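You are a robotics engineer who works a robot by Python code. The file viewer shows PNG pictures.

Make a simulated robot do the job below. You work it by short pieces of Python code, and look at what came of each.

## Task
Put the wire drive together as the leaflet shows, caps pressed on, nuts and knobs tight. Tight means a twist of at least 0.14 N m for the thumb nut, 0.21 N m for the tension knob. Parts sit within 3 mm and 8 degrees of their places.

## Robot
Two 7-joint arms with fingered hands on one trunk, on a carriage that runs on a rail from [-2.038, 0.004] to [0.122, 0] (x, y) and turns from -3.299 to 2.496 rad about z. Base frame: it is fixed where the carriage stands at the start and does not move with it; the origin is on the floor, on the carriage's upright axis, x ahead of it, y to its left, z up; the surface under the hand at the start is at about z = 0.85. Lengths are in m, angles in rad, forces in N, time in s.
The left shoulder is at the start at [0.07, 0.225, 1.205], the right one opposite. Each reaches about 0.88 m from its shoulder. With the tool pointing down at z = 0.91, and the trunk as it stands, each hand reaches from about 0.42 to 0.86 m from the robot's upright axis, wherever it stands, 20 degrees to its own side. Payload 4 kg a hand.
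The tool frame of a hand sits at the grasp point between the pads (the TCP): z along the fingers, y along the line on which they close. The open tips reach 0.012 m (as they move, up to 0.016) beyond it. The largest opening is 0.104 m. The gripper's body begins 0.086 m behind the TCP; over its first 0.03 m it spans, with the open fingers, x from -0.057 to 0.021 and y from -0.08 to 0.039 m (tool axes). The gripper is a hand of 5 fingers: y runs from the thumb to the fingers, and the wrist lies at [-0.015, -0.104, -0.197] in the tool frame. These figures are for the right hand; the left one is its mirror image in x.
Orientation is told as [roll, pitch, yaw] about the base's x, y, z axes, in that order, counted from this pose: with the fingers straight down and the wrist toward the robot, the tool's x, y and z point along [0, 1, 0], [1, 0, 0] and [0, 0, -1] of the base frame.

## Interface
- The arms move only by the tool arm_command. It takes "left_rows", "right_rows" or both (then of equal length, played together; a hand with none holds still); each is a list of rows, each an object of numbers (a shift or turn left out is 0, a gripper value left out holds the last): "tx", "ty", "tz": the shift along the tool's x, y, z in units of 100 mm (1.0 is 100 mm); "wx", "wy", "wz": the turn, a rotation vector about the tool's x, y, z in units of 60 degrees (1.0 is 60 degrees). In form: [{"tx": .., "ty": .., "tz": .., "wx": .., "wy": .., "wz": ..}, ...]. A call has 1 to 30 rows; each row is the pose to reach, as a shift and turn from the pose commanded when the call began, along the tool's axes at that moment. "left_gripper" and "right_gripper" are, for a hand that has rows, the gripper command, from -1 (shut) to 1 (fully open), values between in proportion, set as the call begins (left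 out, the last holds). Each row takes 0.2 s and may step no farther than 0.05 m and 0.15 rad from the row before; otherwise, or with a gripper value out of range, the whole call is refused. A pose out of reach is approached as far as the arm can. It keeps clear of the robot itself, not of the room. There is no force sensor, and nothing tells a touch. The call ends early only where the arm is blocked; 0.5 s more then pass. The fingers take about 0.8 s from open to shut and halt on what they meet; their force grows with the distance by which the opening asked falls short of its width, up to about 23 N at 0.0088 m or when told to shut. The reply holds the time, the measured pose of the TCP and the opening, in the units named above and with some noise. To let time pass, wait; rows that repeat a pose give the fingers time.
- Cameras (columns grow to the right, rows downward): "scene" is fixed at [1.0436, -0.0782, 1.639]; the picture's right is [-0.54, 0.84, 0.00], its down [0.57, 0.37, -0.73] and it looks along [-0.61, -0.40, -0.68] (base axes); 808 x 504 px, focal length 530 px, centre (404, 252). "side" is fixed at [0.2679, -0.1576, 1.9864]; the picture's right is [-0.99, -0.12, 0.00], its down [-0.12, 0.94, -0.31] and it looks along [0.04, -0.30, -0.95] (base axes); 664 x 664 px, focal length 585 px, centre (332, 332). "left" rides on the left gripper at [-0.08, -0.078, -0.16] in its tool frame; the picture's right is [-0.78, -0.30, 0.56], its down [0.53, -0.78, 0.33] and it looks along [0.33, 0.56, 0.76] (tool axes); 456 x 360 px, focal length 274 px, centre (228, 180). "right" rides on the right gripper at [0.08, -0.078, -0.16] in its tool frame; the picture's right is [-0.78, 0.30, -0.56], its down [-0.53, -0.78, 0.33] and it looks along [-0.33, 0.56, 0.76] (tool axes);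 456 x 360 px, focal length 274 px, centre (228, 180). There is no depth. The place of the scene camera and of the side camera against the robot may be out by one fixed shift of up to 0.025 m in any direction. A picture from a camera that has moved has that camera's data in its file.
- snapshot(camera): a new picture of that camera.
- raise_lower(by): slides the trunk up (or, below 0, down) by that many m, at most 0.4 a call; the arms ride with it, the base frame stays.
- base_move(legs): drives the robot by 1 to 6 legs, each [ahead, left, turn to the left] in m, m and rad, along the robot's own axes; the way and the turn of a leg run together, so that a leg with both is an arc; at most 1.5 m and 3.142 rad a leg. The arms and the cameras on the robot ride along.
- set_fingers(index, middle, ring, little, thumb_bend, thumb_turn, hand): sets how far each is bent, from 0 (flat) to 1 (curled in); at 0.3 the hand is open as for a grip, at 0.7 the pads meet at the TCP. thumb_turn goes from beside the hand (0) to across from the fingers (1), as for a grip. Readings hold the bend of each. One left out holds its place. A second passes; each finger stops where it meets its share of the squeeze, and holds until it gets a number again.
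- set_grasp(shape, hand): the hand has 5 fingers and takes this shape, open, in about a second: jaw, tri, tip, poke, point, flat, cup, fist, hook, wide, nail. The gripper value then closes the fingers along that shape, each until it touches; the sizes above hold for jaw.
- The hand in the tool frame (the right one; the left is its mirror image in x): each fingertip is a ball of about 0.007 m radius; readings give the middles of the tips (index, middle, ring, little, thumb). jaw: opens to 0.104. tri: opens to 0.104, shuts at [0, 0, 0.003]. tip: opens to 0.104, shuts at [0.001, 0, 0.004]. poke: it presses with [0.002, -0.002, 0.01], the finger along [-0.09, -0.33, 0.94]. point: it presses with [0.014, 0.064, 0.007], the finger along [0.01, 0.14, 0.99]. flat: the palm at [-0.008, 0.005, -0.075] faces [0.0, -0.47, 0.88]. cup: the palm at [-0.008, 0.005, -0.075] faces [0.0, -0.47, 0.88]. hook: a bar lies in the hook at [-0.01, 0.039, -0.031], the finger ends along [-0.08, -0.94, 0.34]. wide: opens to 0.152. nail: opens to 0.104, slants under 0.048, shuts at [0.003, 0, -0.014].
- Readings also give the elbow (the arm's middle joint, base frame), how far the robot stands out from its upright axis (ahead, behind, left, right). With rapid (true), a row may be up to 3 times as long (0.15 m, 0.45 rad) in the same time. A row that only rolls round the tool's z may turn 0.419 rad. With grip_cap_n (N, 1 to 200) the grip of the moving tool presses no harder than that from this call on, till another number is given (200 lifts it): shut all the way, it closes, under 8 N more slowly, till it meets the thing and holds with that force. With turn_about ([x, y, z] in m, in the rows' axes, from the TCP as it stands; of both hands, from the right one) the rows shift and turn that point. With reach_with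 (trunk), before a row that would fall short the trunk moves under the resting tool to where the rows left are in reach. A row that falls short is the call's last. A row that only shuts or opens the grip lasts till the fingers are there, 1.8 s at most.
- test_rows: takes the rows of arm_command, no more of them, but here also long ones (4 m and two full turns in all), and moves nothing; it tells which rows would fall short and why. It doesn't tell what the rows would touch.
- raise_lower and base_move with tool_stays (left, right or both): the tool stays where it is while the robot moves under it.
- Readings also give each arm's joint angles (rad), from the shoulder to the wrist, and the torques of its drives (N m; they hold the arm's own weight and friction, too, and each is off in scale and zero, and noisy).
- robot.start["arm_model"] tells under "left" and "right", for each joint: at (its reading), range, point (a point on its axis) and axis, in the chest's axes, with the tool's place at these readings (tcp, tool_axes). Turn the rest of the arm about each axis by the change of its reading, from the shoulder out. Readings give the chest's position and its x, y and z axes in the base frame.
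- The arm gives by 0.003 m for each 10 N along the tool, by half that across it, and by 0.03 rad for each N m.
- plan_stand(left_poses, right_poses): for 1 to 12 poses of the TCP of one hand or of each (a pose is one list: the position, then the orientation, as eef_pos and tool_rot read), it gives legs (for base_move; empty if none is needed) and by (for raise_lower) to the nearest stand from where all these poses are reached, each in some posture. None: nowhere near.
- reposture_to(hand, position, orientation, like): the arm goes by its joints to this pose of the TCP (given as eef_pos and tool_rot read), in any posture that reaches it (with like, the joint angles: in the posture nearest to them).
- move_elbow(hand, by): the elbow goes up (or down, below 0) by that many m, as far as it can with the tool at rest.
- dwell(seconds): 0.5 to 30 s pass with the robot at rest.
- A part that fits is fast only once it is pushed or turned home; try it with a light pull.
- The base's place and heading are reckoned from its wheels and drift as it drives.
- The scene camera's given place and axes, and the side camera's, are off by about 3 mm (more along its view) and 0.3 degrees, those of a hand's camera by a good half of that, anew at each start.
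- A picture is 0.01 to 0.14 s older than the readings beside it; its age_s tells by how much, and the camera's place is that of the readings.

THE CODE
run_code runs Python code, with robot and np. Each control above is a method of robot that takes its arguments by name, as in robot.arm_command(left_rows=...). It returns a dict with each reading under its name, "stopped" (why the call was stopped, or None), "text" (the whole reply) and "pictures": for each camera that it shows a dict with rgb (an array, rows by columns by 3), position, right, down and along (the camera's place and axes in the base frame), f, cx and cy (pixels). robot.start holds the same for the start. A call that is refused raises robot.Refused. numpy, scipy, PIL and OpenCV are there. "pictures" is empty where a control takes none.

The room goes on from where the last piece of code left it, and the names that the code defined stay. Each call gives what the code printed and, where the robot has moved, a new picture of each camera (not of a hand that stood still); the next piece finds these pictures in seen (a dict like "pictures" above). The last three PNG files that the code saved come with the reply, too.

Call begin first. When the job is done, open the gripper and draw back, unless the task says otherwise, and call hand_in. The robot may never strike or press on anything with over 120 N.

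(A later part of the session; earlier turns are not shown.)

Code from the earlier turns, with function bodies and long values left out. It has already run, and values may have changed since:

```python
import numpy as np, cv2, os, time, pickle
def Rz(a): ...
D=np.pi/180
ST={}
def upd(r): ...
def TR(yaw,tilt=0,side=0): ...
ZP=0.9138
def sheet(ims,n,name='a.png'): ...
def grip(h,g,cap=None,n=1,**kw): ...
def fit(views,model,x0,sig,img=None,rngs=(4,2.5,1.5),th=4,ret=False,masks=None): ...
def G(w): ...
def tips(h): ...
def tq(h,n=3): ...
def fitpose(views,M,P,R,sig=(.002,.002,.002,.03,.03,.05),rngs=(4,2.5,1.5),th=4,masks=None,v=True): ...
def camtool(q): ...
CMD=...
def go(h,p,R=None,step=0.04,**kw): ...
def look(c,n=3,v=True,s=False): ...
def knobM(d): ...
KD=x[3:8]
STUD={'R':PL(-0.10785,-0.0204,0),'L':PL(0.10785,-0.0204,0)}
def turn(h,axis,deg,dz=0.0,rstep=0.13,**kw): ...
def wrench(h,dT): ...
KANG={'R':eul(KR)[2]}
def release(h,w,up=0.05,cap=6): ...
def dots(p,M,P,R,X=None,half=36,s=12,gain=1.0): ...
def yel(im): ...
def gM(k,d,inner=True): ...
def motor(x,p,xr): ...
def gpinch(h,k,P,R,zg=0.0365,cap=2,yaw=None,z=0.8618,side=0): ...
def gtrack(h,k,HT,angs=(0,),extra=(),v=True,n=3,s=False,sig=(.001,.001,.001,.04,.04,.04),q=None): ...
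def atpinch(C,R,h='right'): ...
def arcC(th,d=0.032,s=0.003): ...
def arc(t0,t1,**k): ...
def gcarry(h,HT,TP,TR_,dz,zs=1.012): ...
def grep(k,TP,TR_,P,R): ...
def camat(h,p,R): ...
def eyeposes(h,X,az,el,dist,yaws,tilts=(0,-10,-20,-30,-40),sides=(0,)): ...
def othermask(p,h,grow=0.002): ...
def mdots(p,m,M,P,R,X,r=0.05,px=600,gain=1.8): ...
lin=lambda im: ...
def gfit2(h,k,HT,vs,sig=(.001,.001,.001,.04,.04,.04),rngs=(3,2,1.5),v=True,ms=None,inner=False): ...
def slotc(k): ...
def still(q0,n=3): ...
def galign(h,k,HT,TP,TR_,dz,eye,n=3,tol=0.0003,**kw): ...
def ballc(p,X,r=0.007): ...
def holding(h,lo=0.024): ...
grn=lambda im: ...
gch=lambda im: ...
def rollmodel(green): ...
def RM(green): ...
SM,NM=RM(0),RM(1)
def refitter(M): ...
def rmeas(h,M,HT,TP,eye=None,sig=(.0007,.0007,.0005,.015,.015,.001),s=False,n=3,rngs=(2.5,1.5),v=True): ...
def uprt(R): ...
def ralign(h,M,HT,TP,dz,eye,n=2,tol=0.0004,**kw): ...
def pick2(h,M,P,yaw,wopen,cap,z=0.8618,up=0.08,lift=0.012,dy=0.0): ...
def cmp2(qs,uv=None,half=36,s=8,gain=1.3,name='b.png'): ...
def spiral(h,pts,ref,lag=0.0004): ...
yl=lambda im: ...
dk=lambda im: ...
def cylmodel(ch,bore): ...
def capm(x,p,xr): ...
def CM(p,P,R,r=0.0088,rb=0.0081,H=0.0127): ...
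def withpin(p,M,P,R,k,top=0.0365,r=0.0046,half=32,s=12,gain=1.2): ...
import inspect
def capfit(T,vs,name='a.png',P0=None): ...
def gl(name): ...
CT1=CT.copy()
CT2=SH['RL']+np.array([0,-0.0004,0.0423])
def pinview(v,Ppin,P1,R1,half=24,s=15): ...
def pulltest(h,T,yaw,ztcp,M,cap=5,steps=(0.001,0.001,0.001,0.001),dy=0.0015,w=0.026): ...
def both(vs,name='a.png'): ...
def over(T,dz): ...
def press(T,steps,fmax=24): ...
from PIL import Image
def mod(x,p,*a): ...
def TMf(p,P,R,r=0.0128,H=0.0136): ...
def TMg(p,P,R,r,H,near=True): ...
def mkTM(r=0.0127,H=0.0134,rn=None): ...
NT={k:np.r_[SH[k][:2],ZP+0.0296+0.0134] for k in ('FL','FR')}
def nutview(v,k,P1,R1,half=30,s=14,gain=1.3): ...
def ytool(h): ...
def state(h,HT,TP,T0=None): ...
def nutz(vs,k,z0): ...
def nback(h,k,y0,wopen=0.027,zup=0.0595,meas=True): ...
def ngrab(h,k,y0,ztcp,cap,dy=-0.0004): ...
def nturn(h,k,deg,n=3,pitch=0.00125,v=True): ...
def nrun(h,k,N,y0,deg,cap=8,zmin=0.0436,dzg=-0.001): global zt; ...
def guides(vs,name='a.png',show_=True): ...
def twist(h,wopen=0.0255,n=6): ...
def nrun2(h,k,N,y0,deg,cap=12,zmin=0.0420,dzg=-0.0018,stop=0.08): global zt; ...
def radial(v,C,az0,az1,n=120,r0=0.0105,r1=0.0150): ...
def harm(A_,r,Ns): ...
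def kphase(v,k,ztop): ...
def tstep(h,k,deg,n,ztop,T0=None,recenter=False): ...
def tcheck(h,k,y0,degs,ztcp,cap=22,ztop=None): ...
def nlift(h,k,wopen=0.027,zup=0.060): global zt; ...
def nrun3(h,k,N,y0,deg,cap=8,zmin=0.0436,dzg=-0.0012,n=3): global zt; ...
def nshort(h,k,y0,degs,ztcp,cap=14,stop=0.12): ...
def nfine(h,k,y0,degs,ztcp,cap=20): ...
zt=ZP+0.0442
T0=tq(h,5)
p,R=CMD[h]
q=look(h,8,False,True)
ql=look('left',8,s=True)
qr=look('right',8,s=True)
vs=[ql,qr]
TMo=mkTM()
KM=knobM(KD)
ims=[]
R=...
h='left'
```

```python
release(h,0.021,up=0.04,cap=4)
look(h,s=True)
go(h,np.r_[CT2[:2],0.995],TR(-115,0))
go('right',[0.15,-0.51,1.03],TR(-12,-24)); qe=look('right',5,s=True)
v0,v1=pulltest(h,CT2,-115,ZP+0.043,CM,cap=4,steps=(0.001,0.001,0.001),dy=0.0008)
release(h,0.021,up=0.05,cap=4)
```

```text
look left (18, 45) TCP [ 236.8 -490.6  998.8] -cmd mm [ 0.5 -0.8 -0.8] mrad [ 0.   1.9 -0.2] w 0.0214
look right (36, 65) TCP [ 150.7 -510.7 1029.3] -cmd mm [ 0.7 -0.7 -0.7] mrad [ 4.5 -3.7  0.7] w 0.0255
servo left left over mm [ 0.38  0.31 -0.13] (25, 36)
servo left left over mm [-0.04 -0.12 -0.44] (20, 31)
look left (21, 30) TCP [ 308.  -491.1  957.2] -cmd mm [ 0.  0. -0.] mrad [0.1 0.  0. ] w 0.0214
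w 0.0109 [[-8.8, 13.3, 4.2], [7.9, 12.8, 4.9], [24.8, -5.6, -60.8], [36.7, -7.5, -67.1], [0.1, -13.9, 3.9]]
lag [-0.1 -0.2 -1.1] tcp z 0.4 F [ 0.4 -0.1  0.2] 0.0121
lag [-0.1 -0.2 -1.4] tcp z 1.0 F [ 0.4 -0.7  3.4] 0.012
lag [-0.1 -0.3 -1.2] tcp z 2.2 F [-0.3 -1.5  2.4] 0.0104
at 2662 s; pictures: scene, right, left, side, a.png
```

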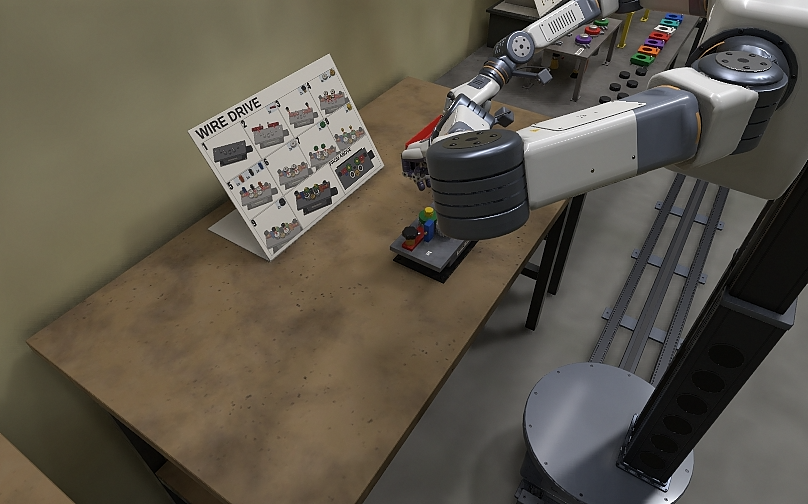

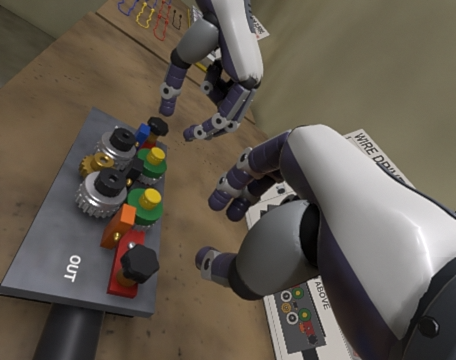

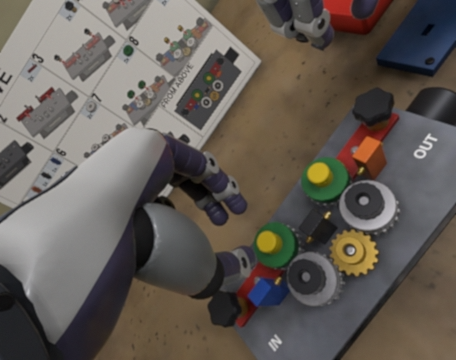

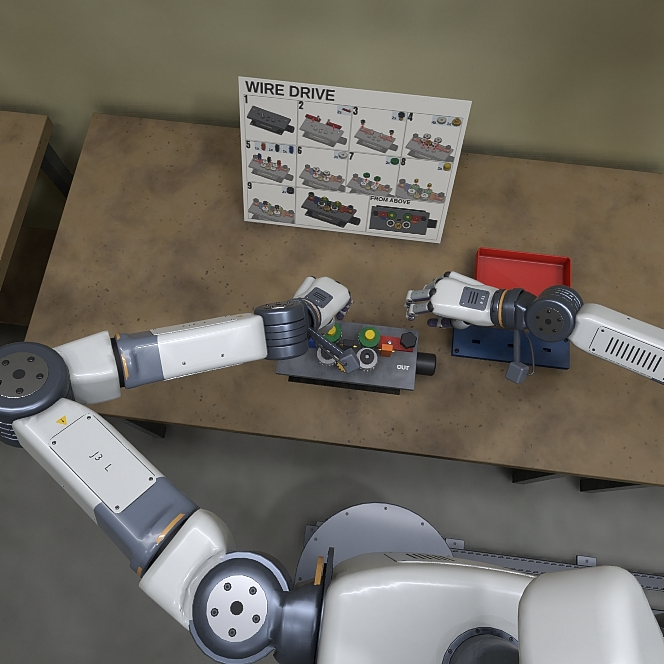

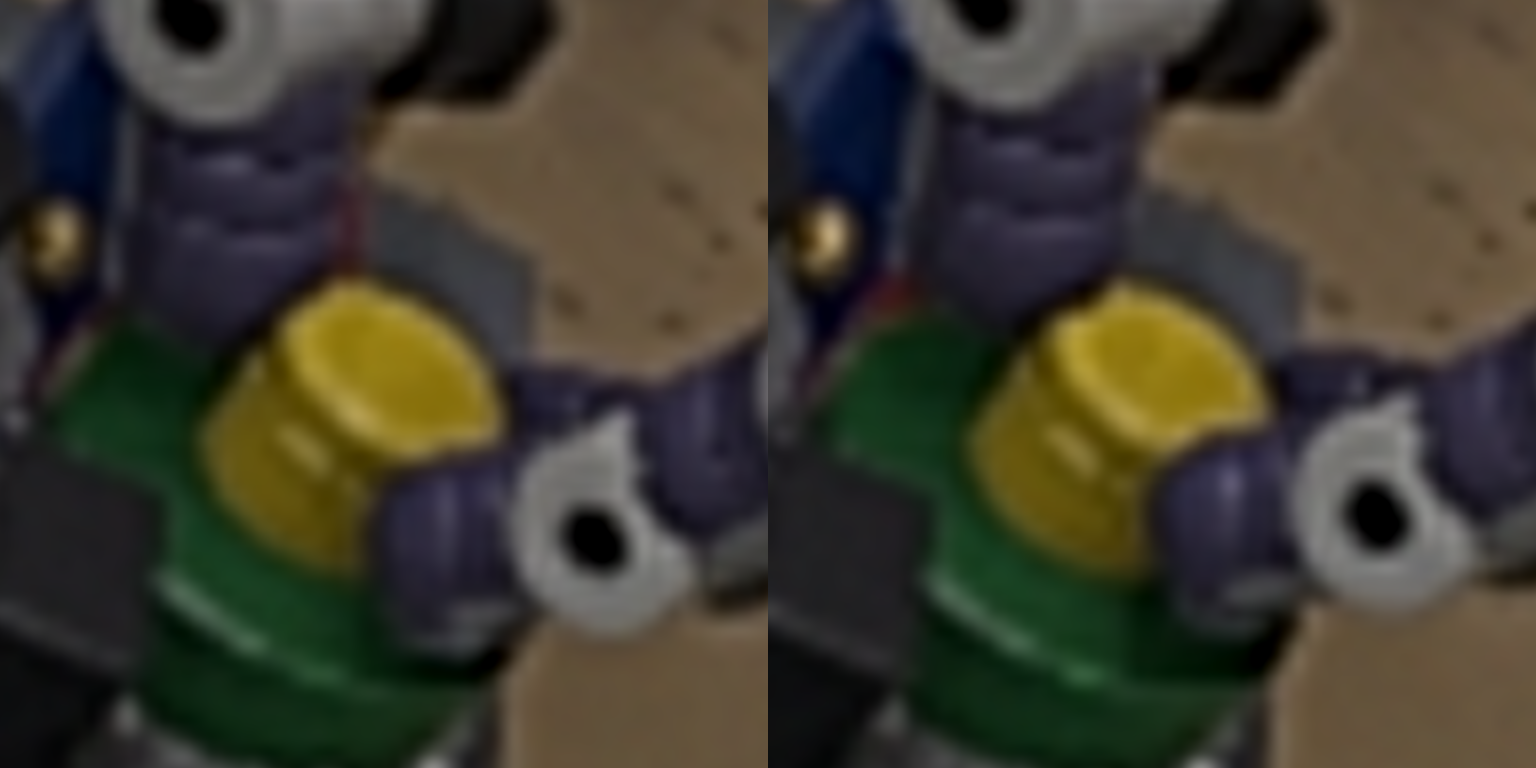

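```python
q=look('left',6,s=True); qe=still(qe,6)
both([q,qe],'c.png')
import cv2
# leaflet's top view from the hand camera
im=np.clip(q['rgb'],0,255).astype(np.uint8)
Mx=cv2.getRotationMatrix2D((208,88),-52,6.0); Mx[:,2]+=np.array([400-208,260-88])
leaf=cv2.warpAffine(im,Mx,(800,520),flags=cv2.INTER_CUBIC)
go('left',[0.36,-0.50,1.04],TR(-125,0))
go('left',[0.53,-0.46,1.08],TR(-110,0))
go('right',[0.02,-0.48,1.06],TR(-40,-10))
go('right',[-0.08,-0.45,1.08],TR(-60,0))
grip('left',1,cap=20,n=4); grip('right',1,cap=20,n=4)
upd(robot.dwell(seconds=2))
fr=[robot.snapshot(camera='side')['pictures']['side']['rgb'].astype(np.float32) for _ in range(4)]
sd=np.mean(fr,0).astype(np.uint8)
Mx=cv2.getRotationMatrix2D((355,355),4.5,4.6); Mx[:,2]+=np.array([400-355,260-355])
real=cv2.warpAffine(sd,Mx,(800,520),flags=cv2.INTER_CUBIC)
Image.fromarray(np.hstack([leaf,real])).save('a.png')
print(ST['left_eef_pos'],ST['right_eef_pos'],ST['left_gripper_width'],ST['right_gripper_width'])
```

```text
look left (32, 42) TCP [ 307.6 -489.9 1010. ] -cmd mm [-0.4  1.2 -0.3] mrad [-0.8 -0.5  0.6] w 0.0191
RL cap [-0.26 -0.43 43.37] tilt [-0.4 -0.7] roll [ 0.42 -0.84 28.93] [-0.9  0.3] diff 14.44
RR cap [-0.34 -0.47 43.16] tilt [ 0.4 -0.5] roll [-0.48 -0.18 29.37] [-1.1  0.3] diff 13.8
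[0.5304, -0.4596, 1.0809] [-0.0816, -0.4494, 1.0808] 0.0958 0.0966
at 2685 s; pictures: scene, right, left, side, c.png, a.png
```

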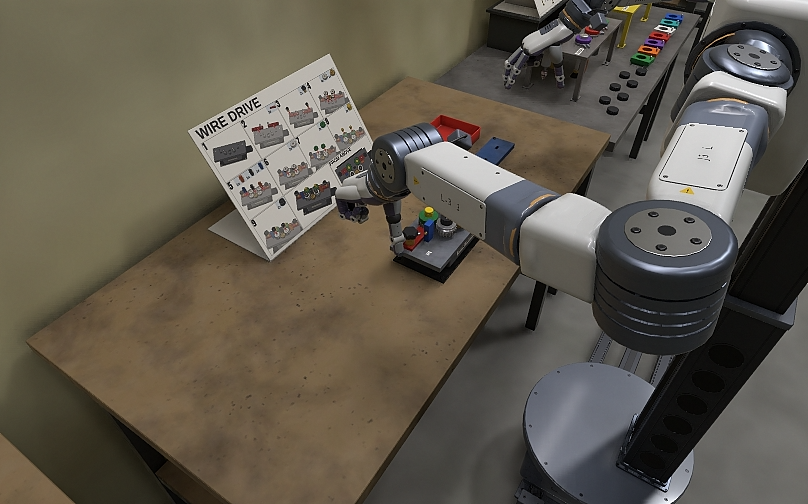

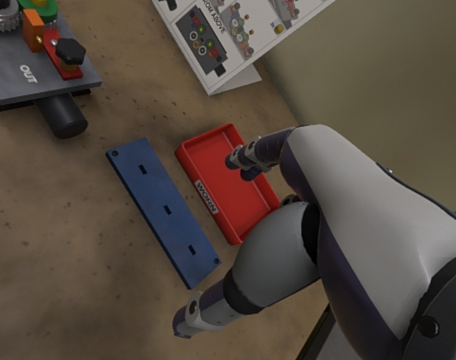

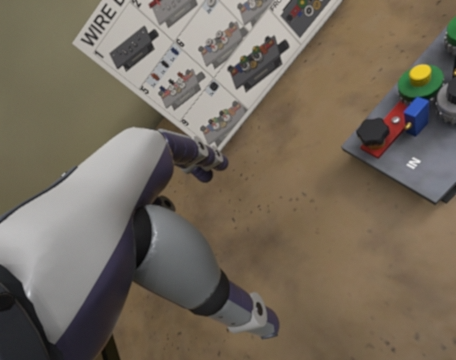

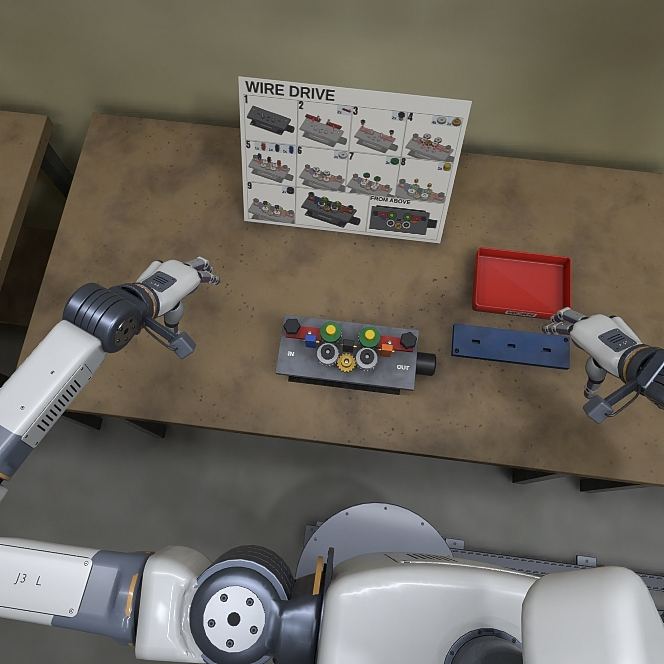

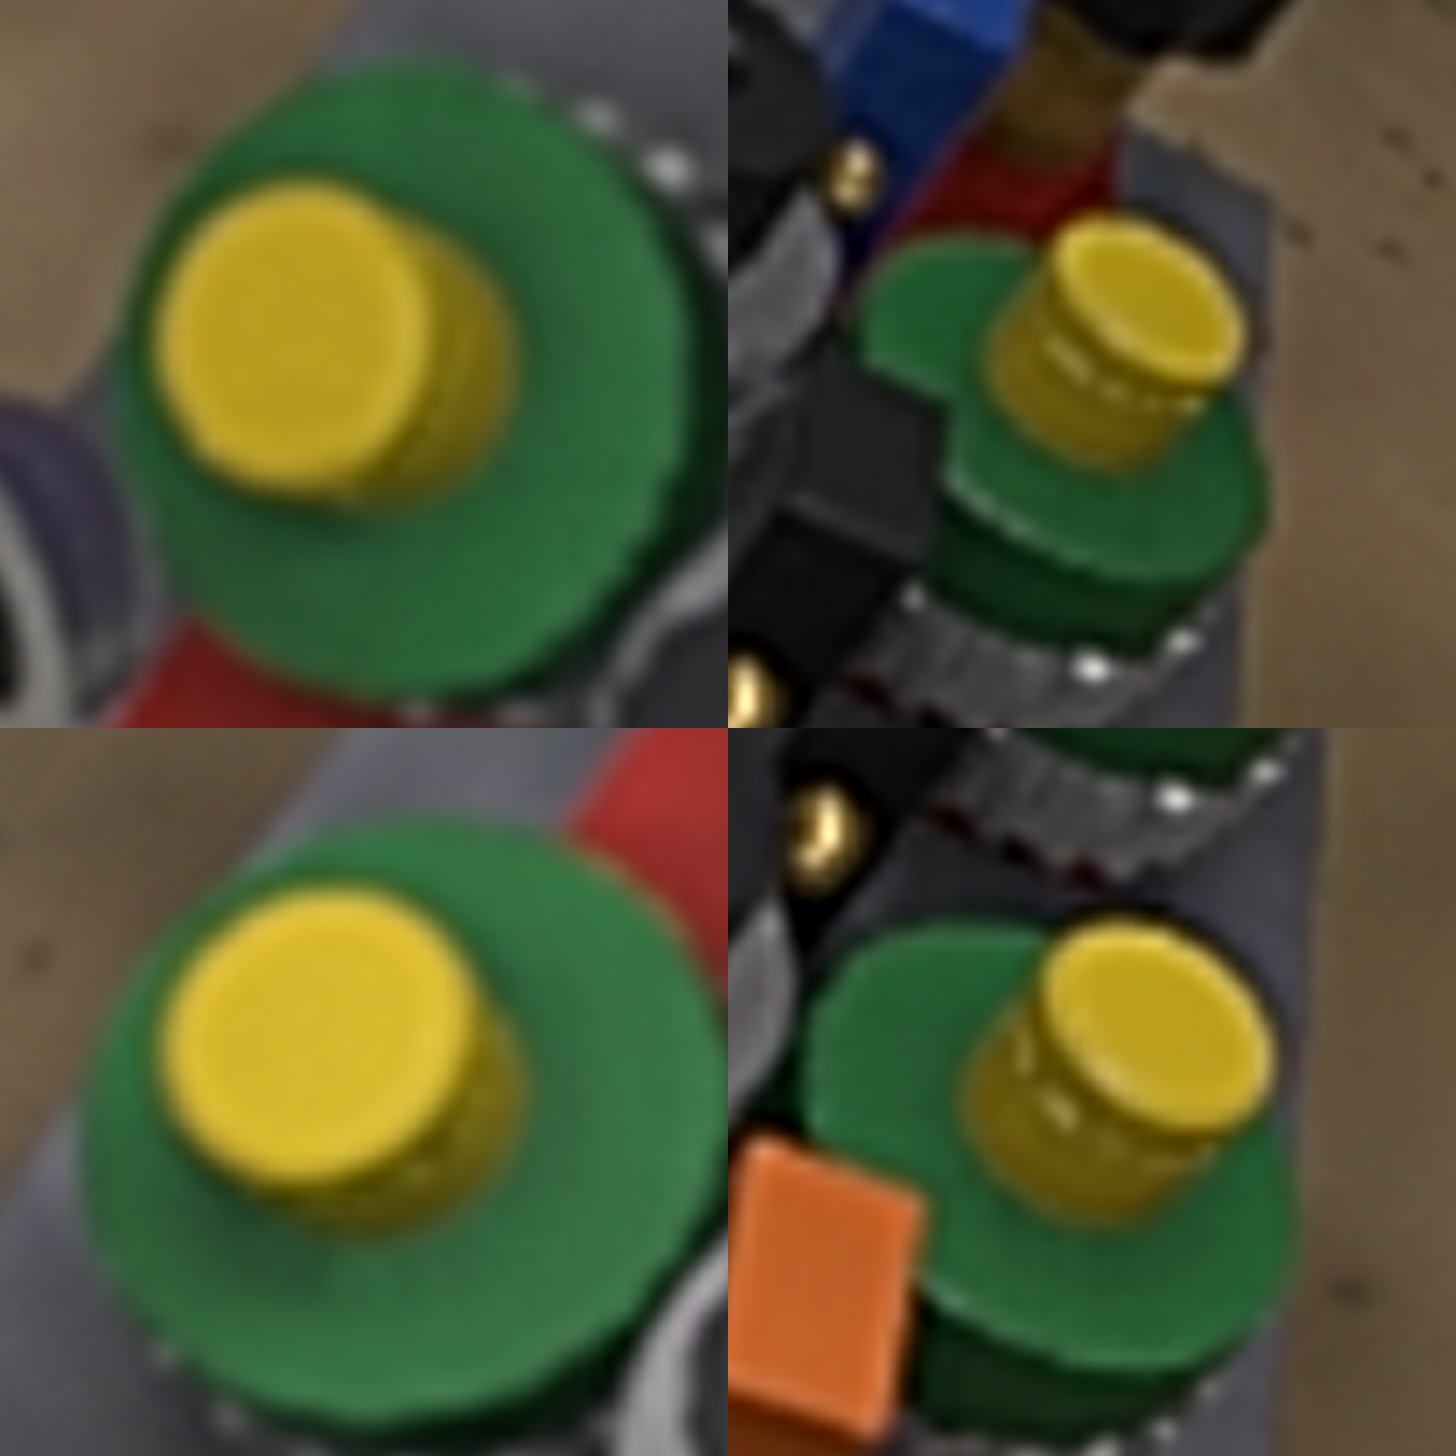

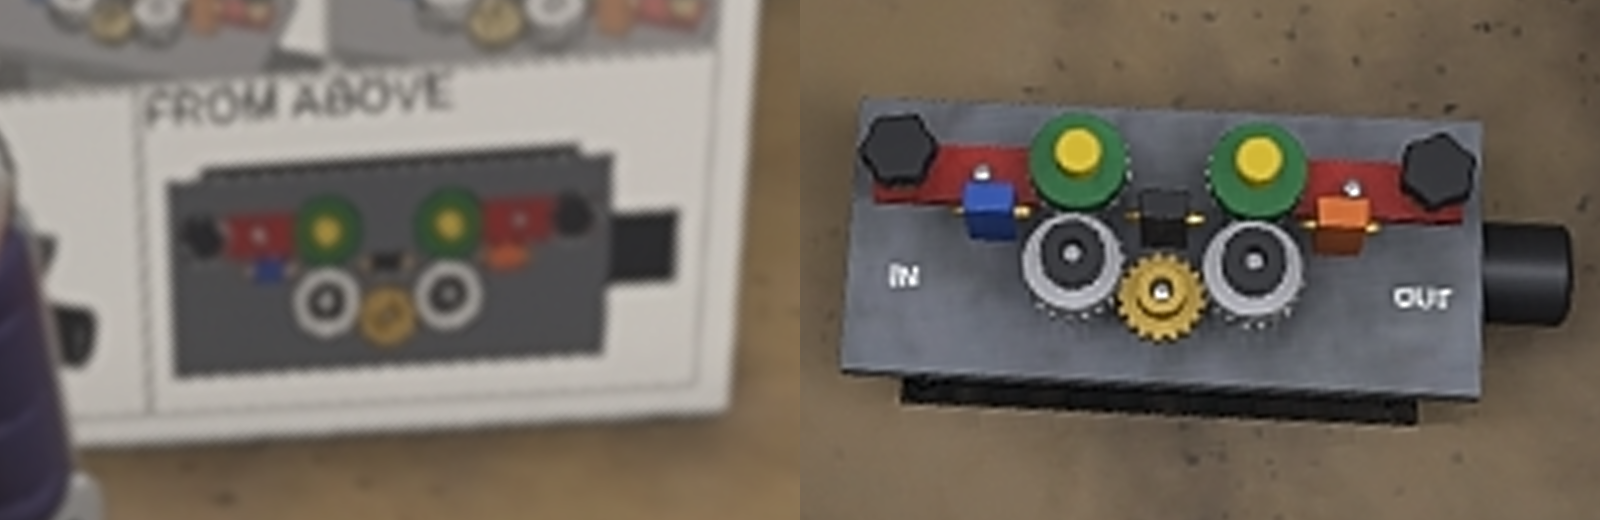

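Request:
hand_in()

```text
Handed in.
```

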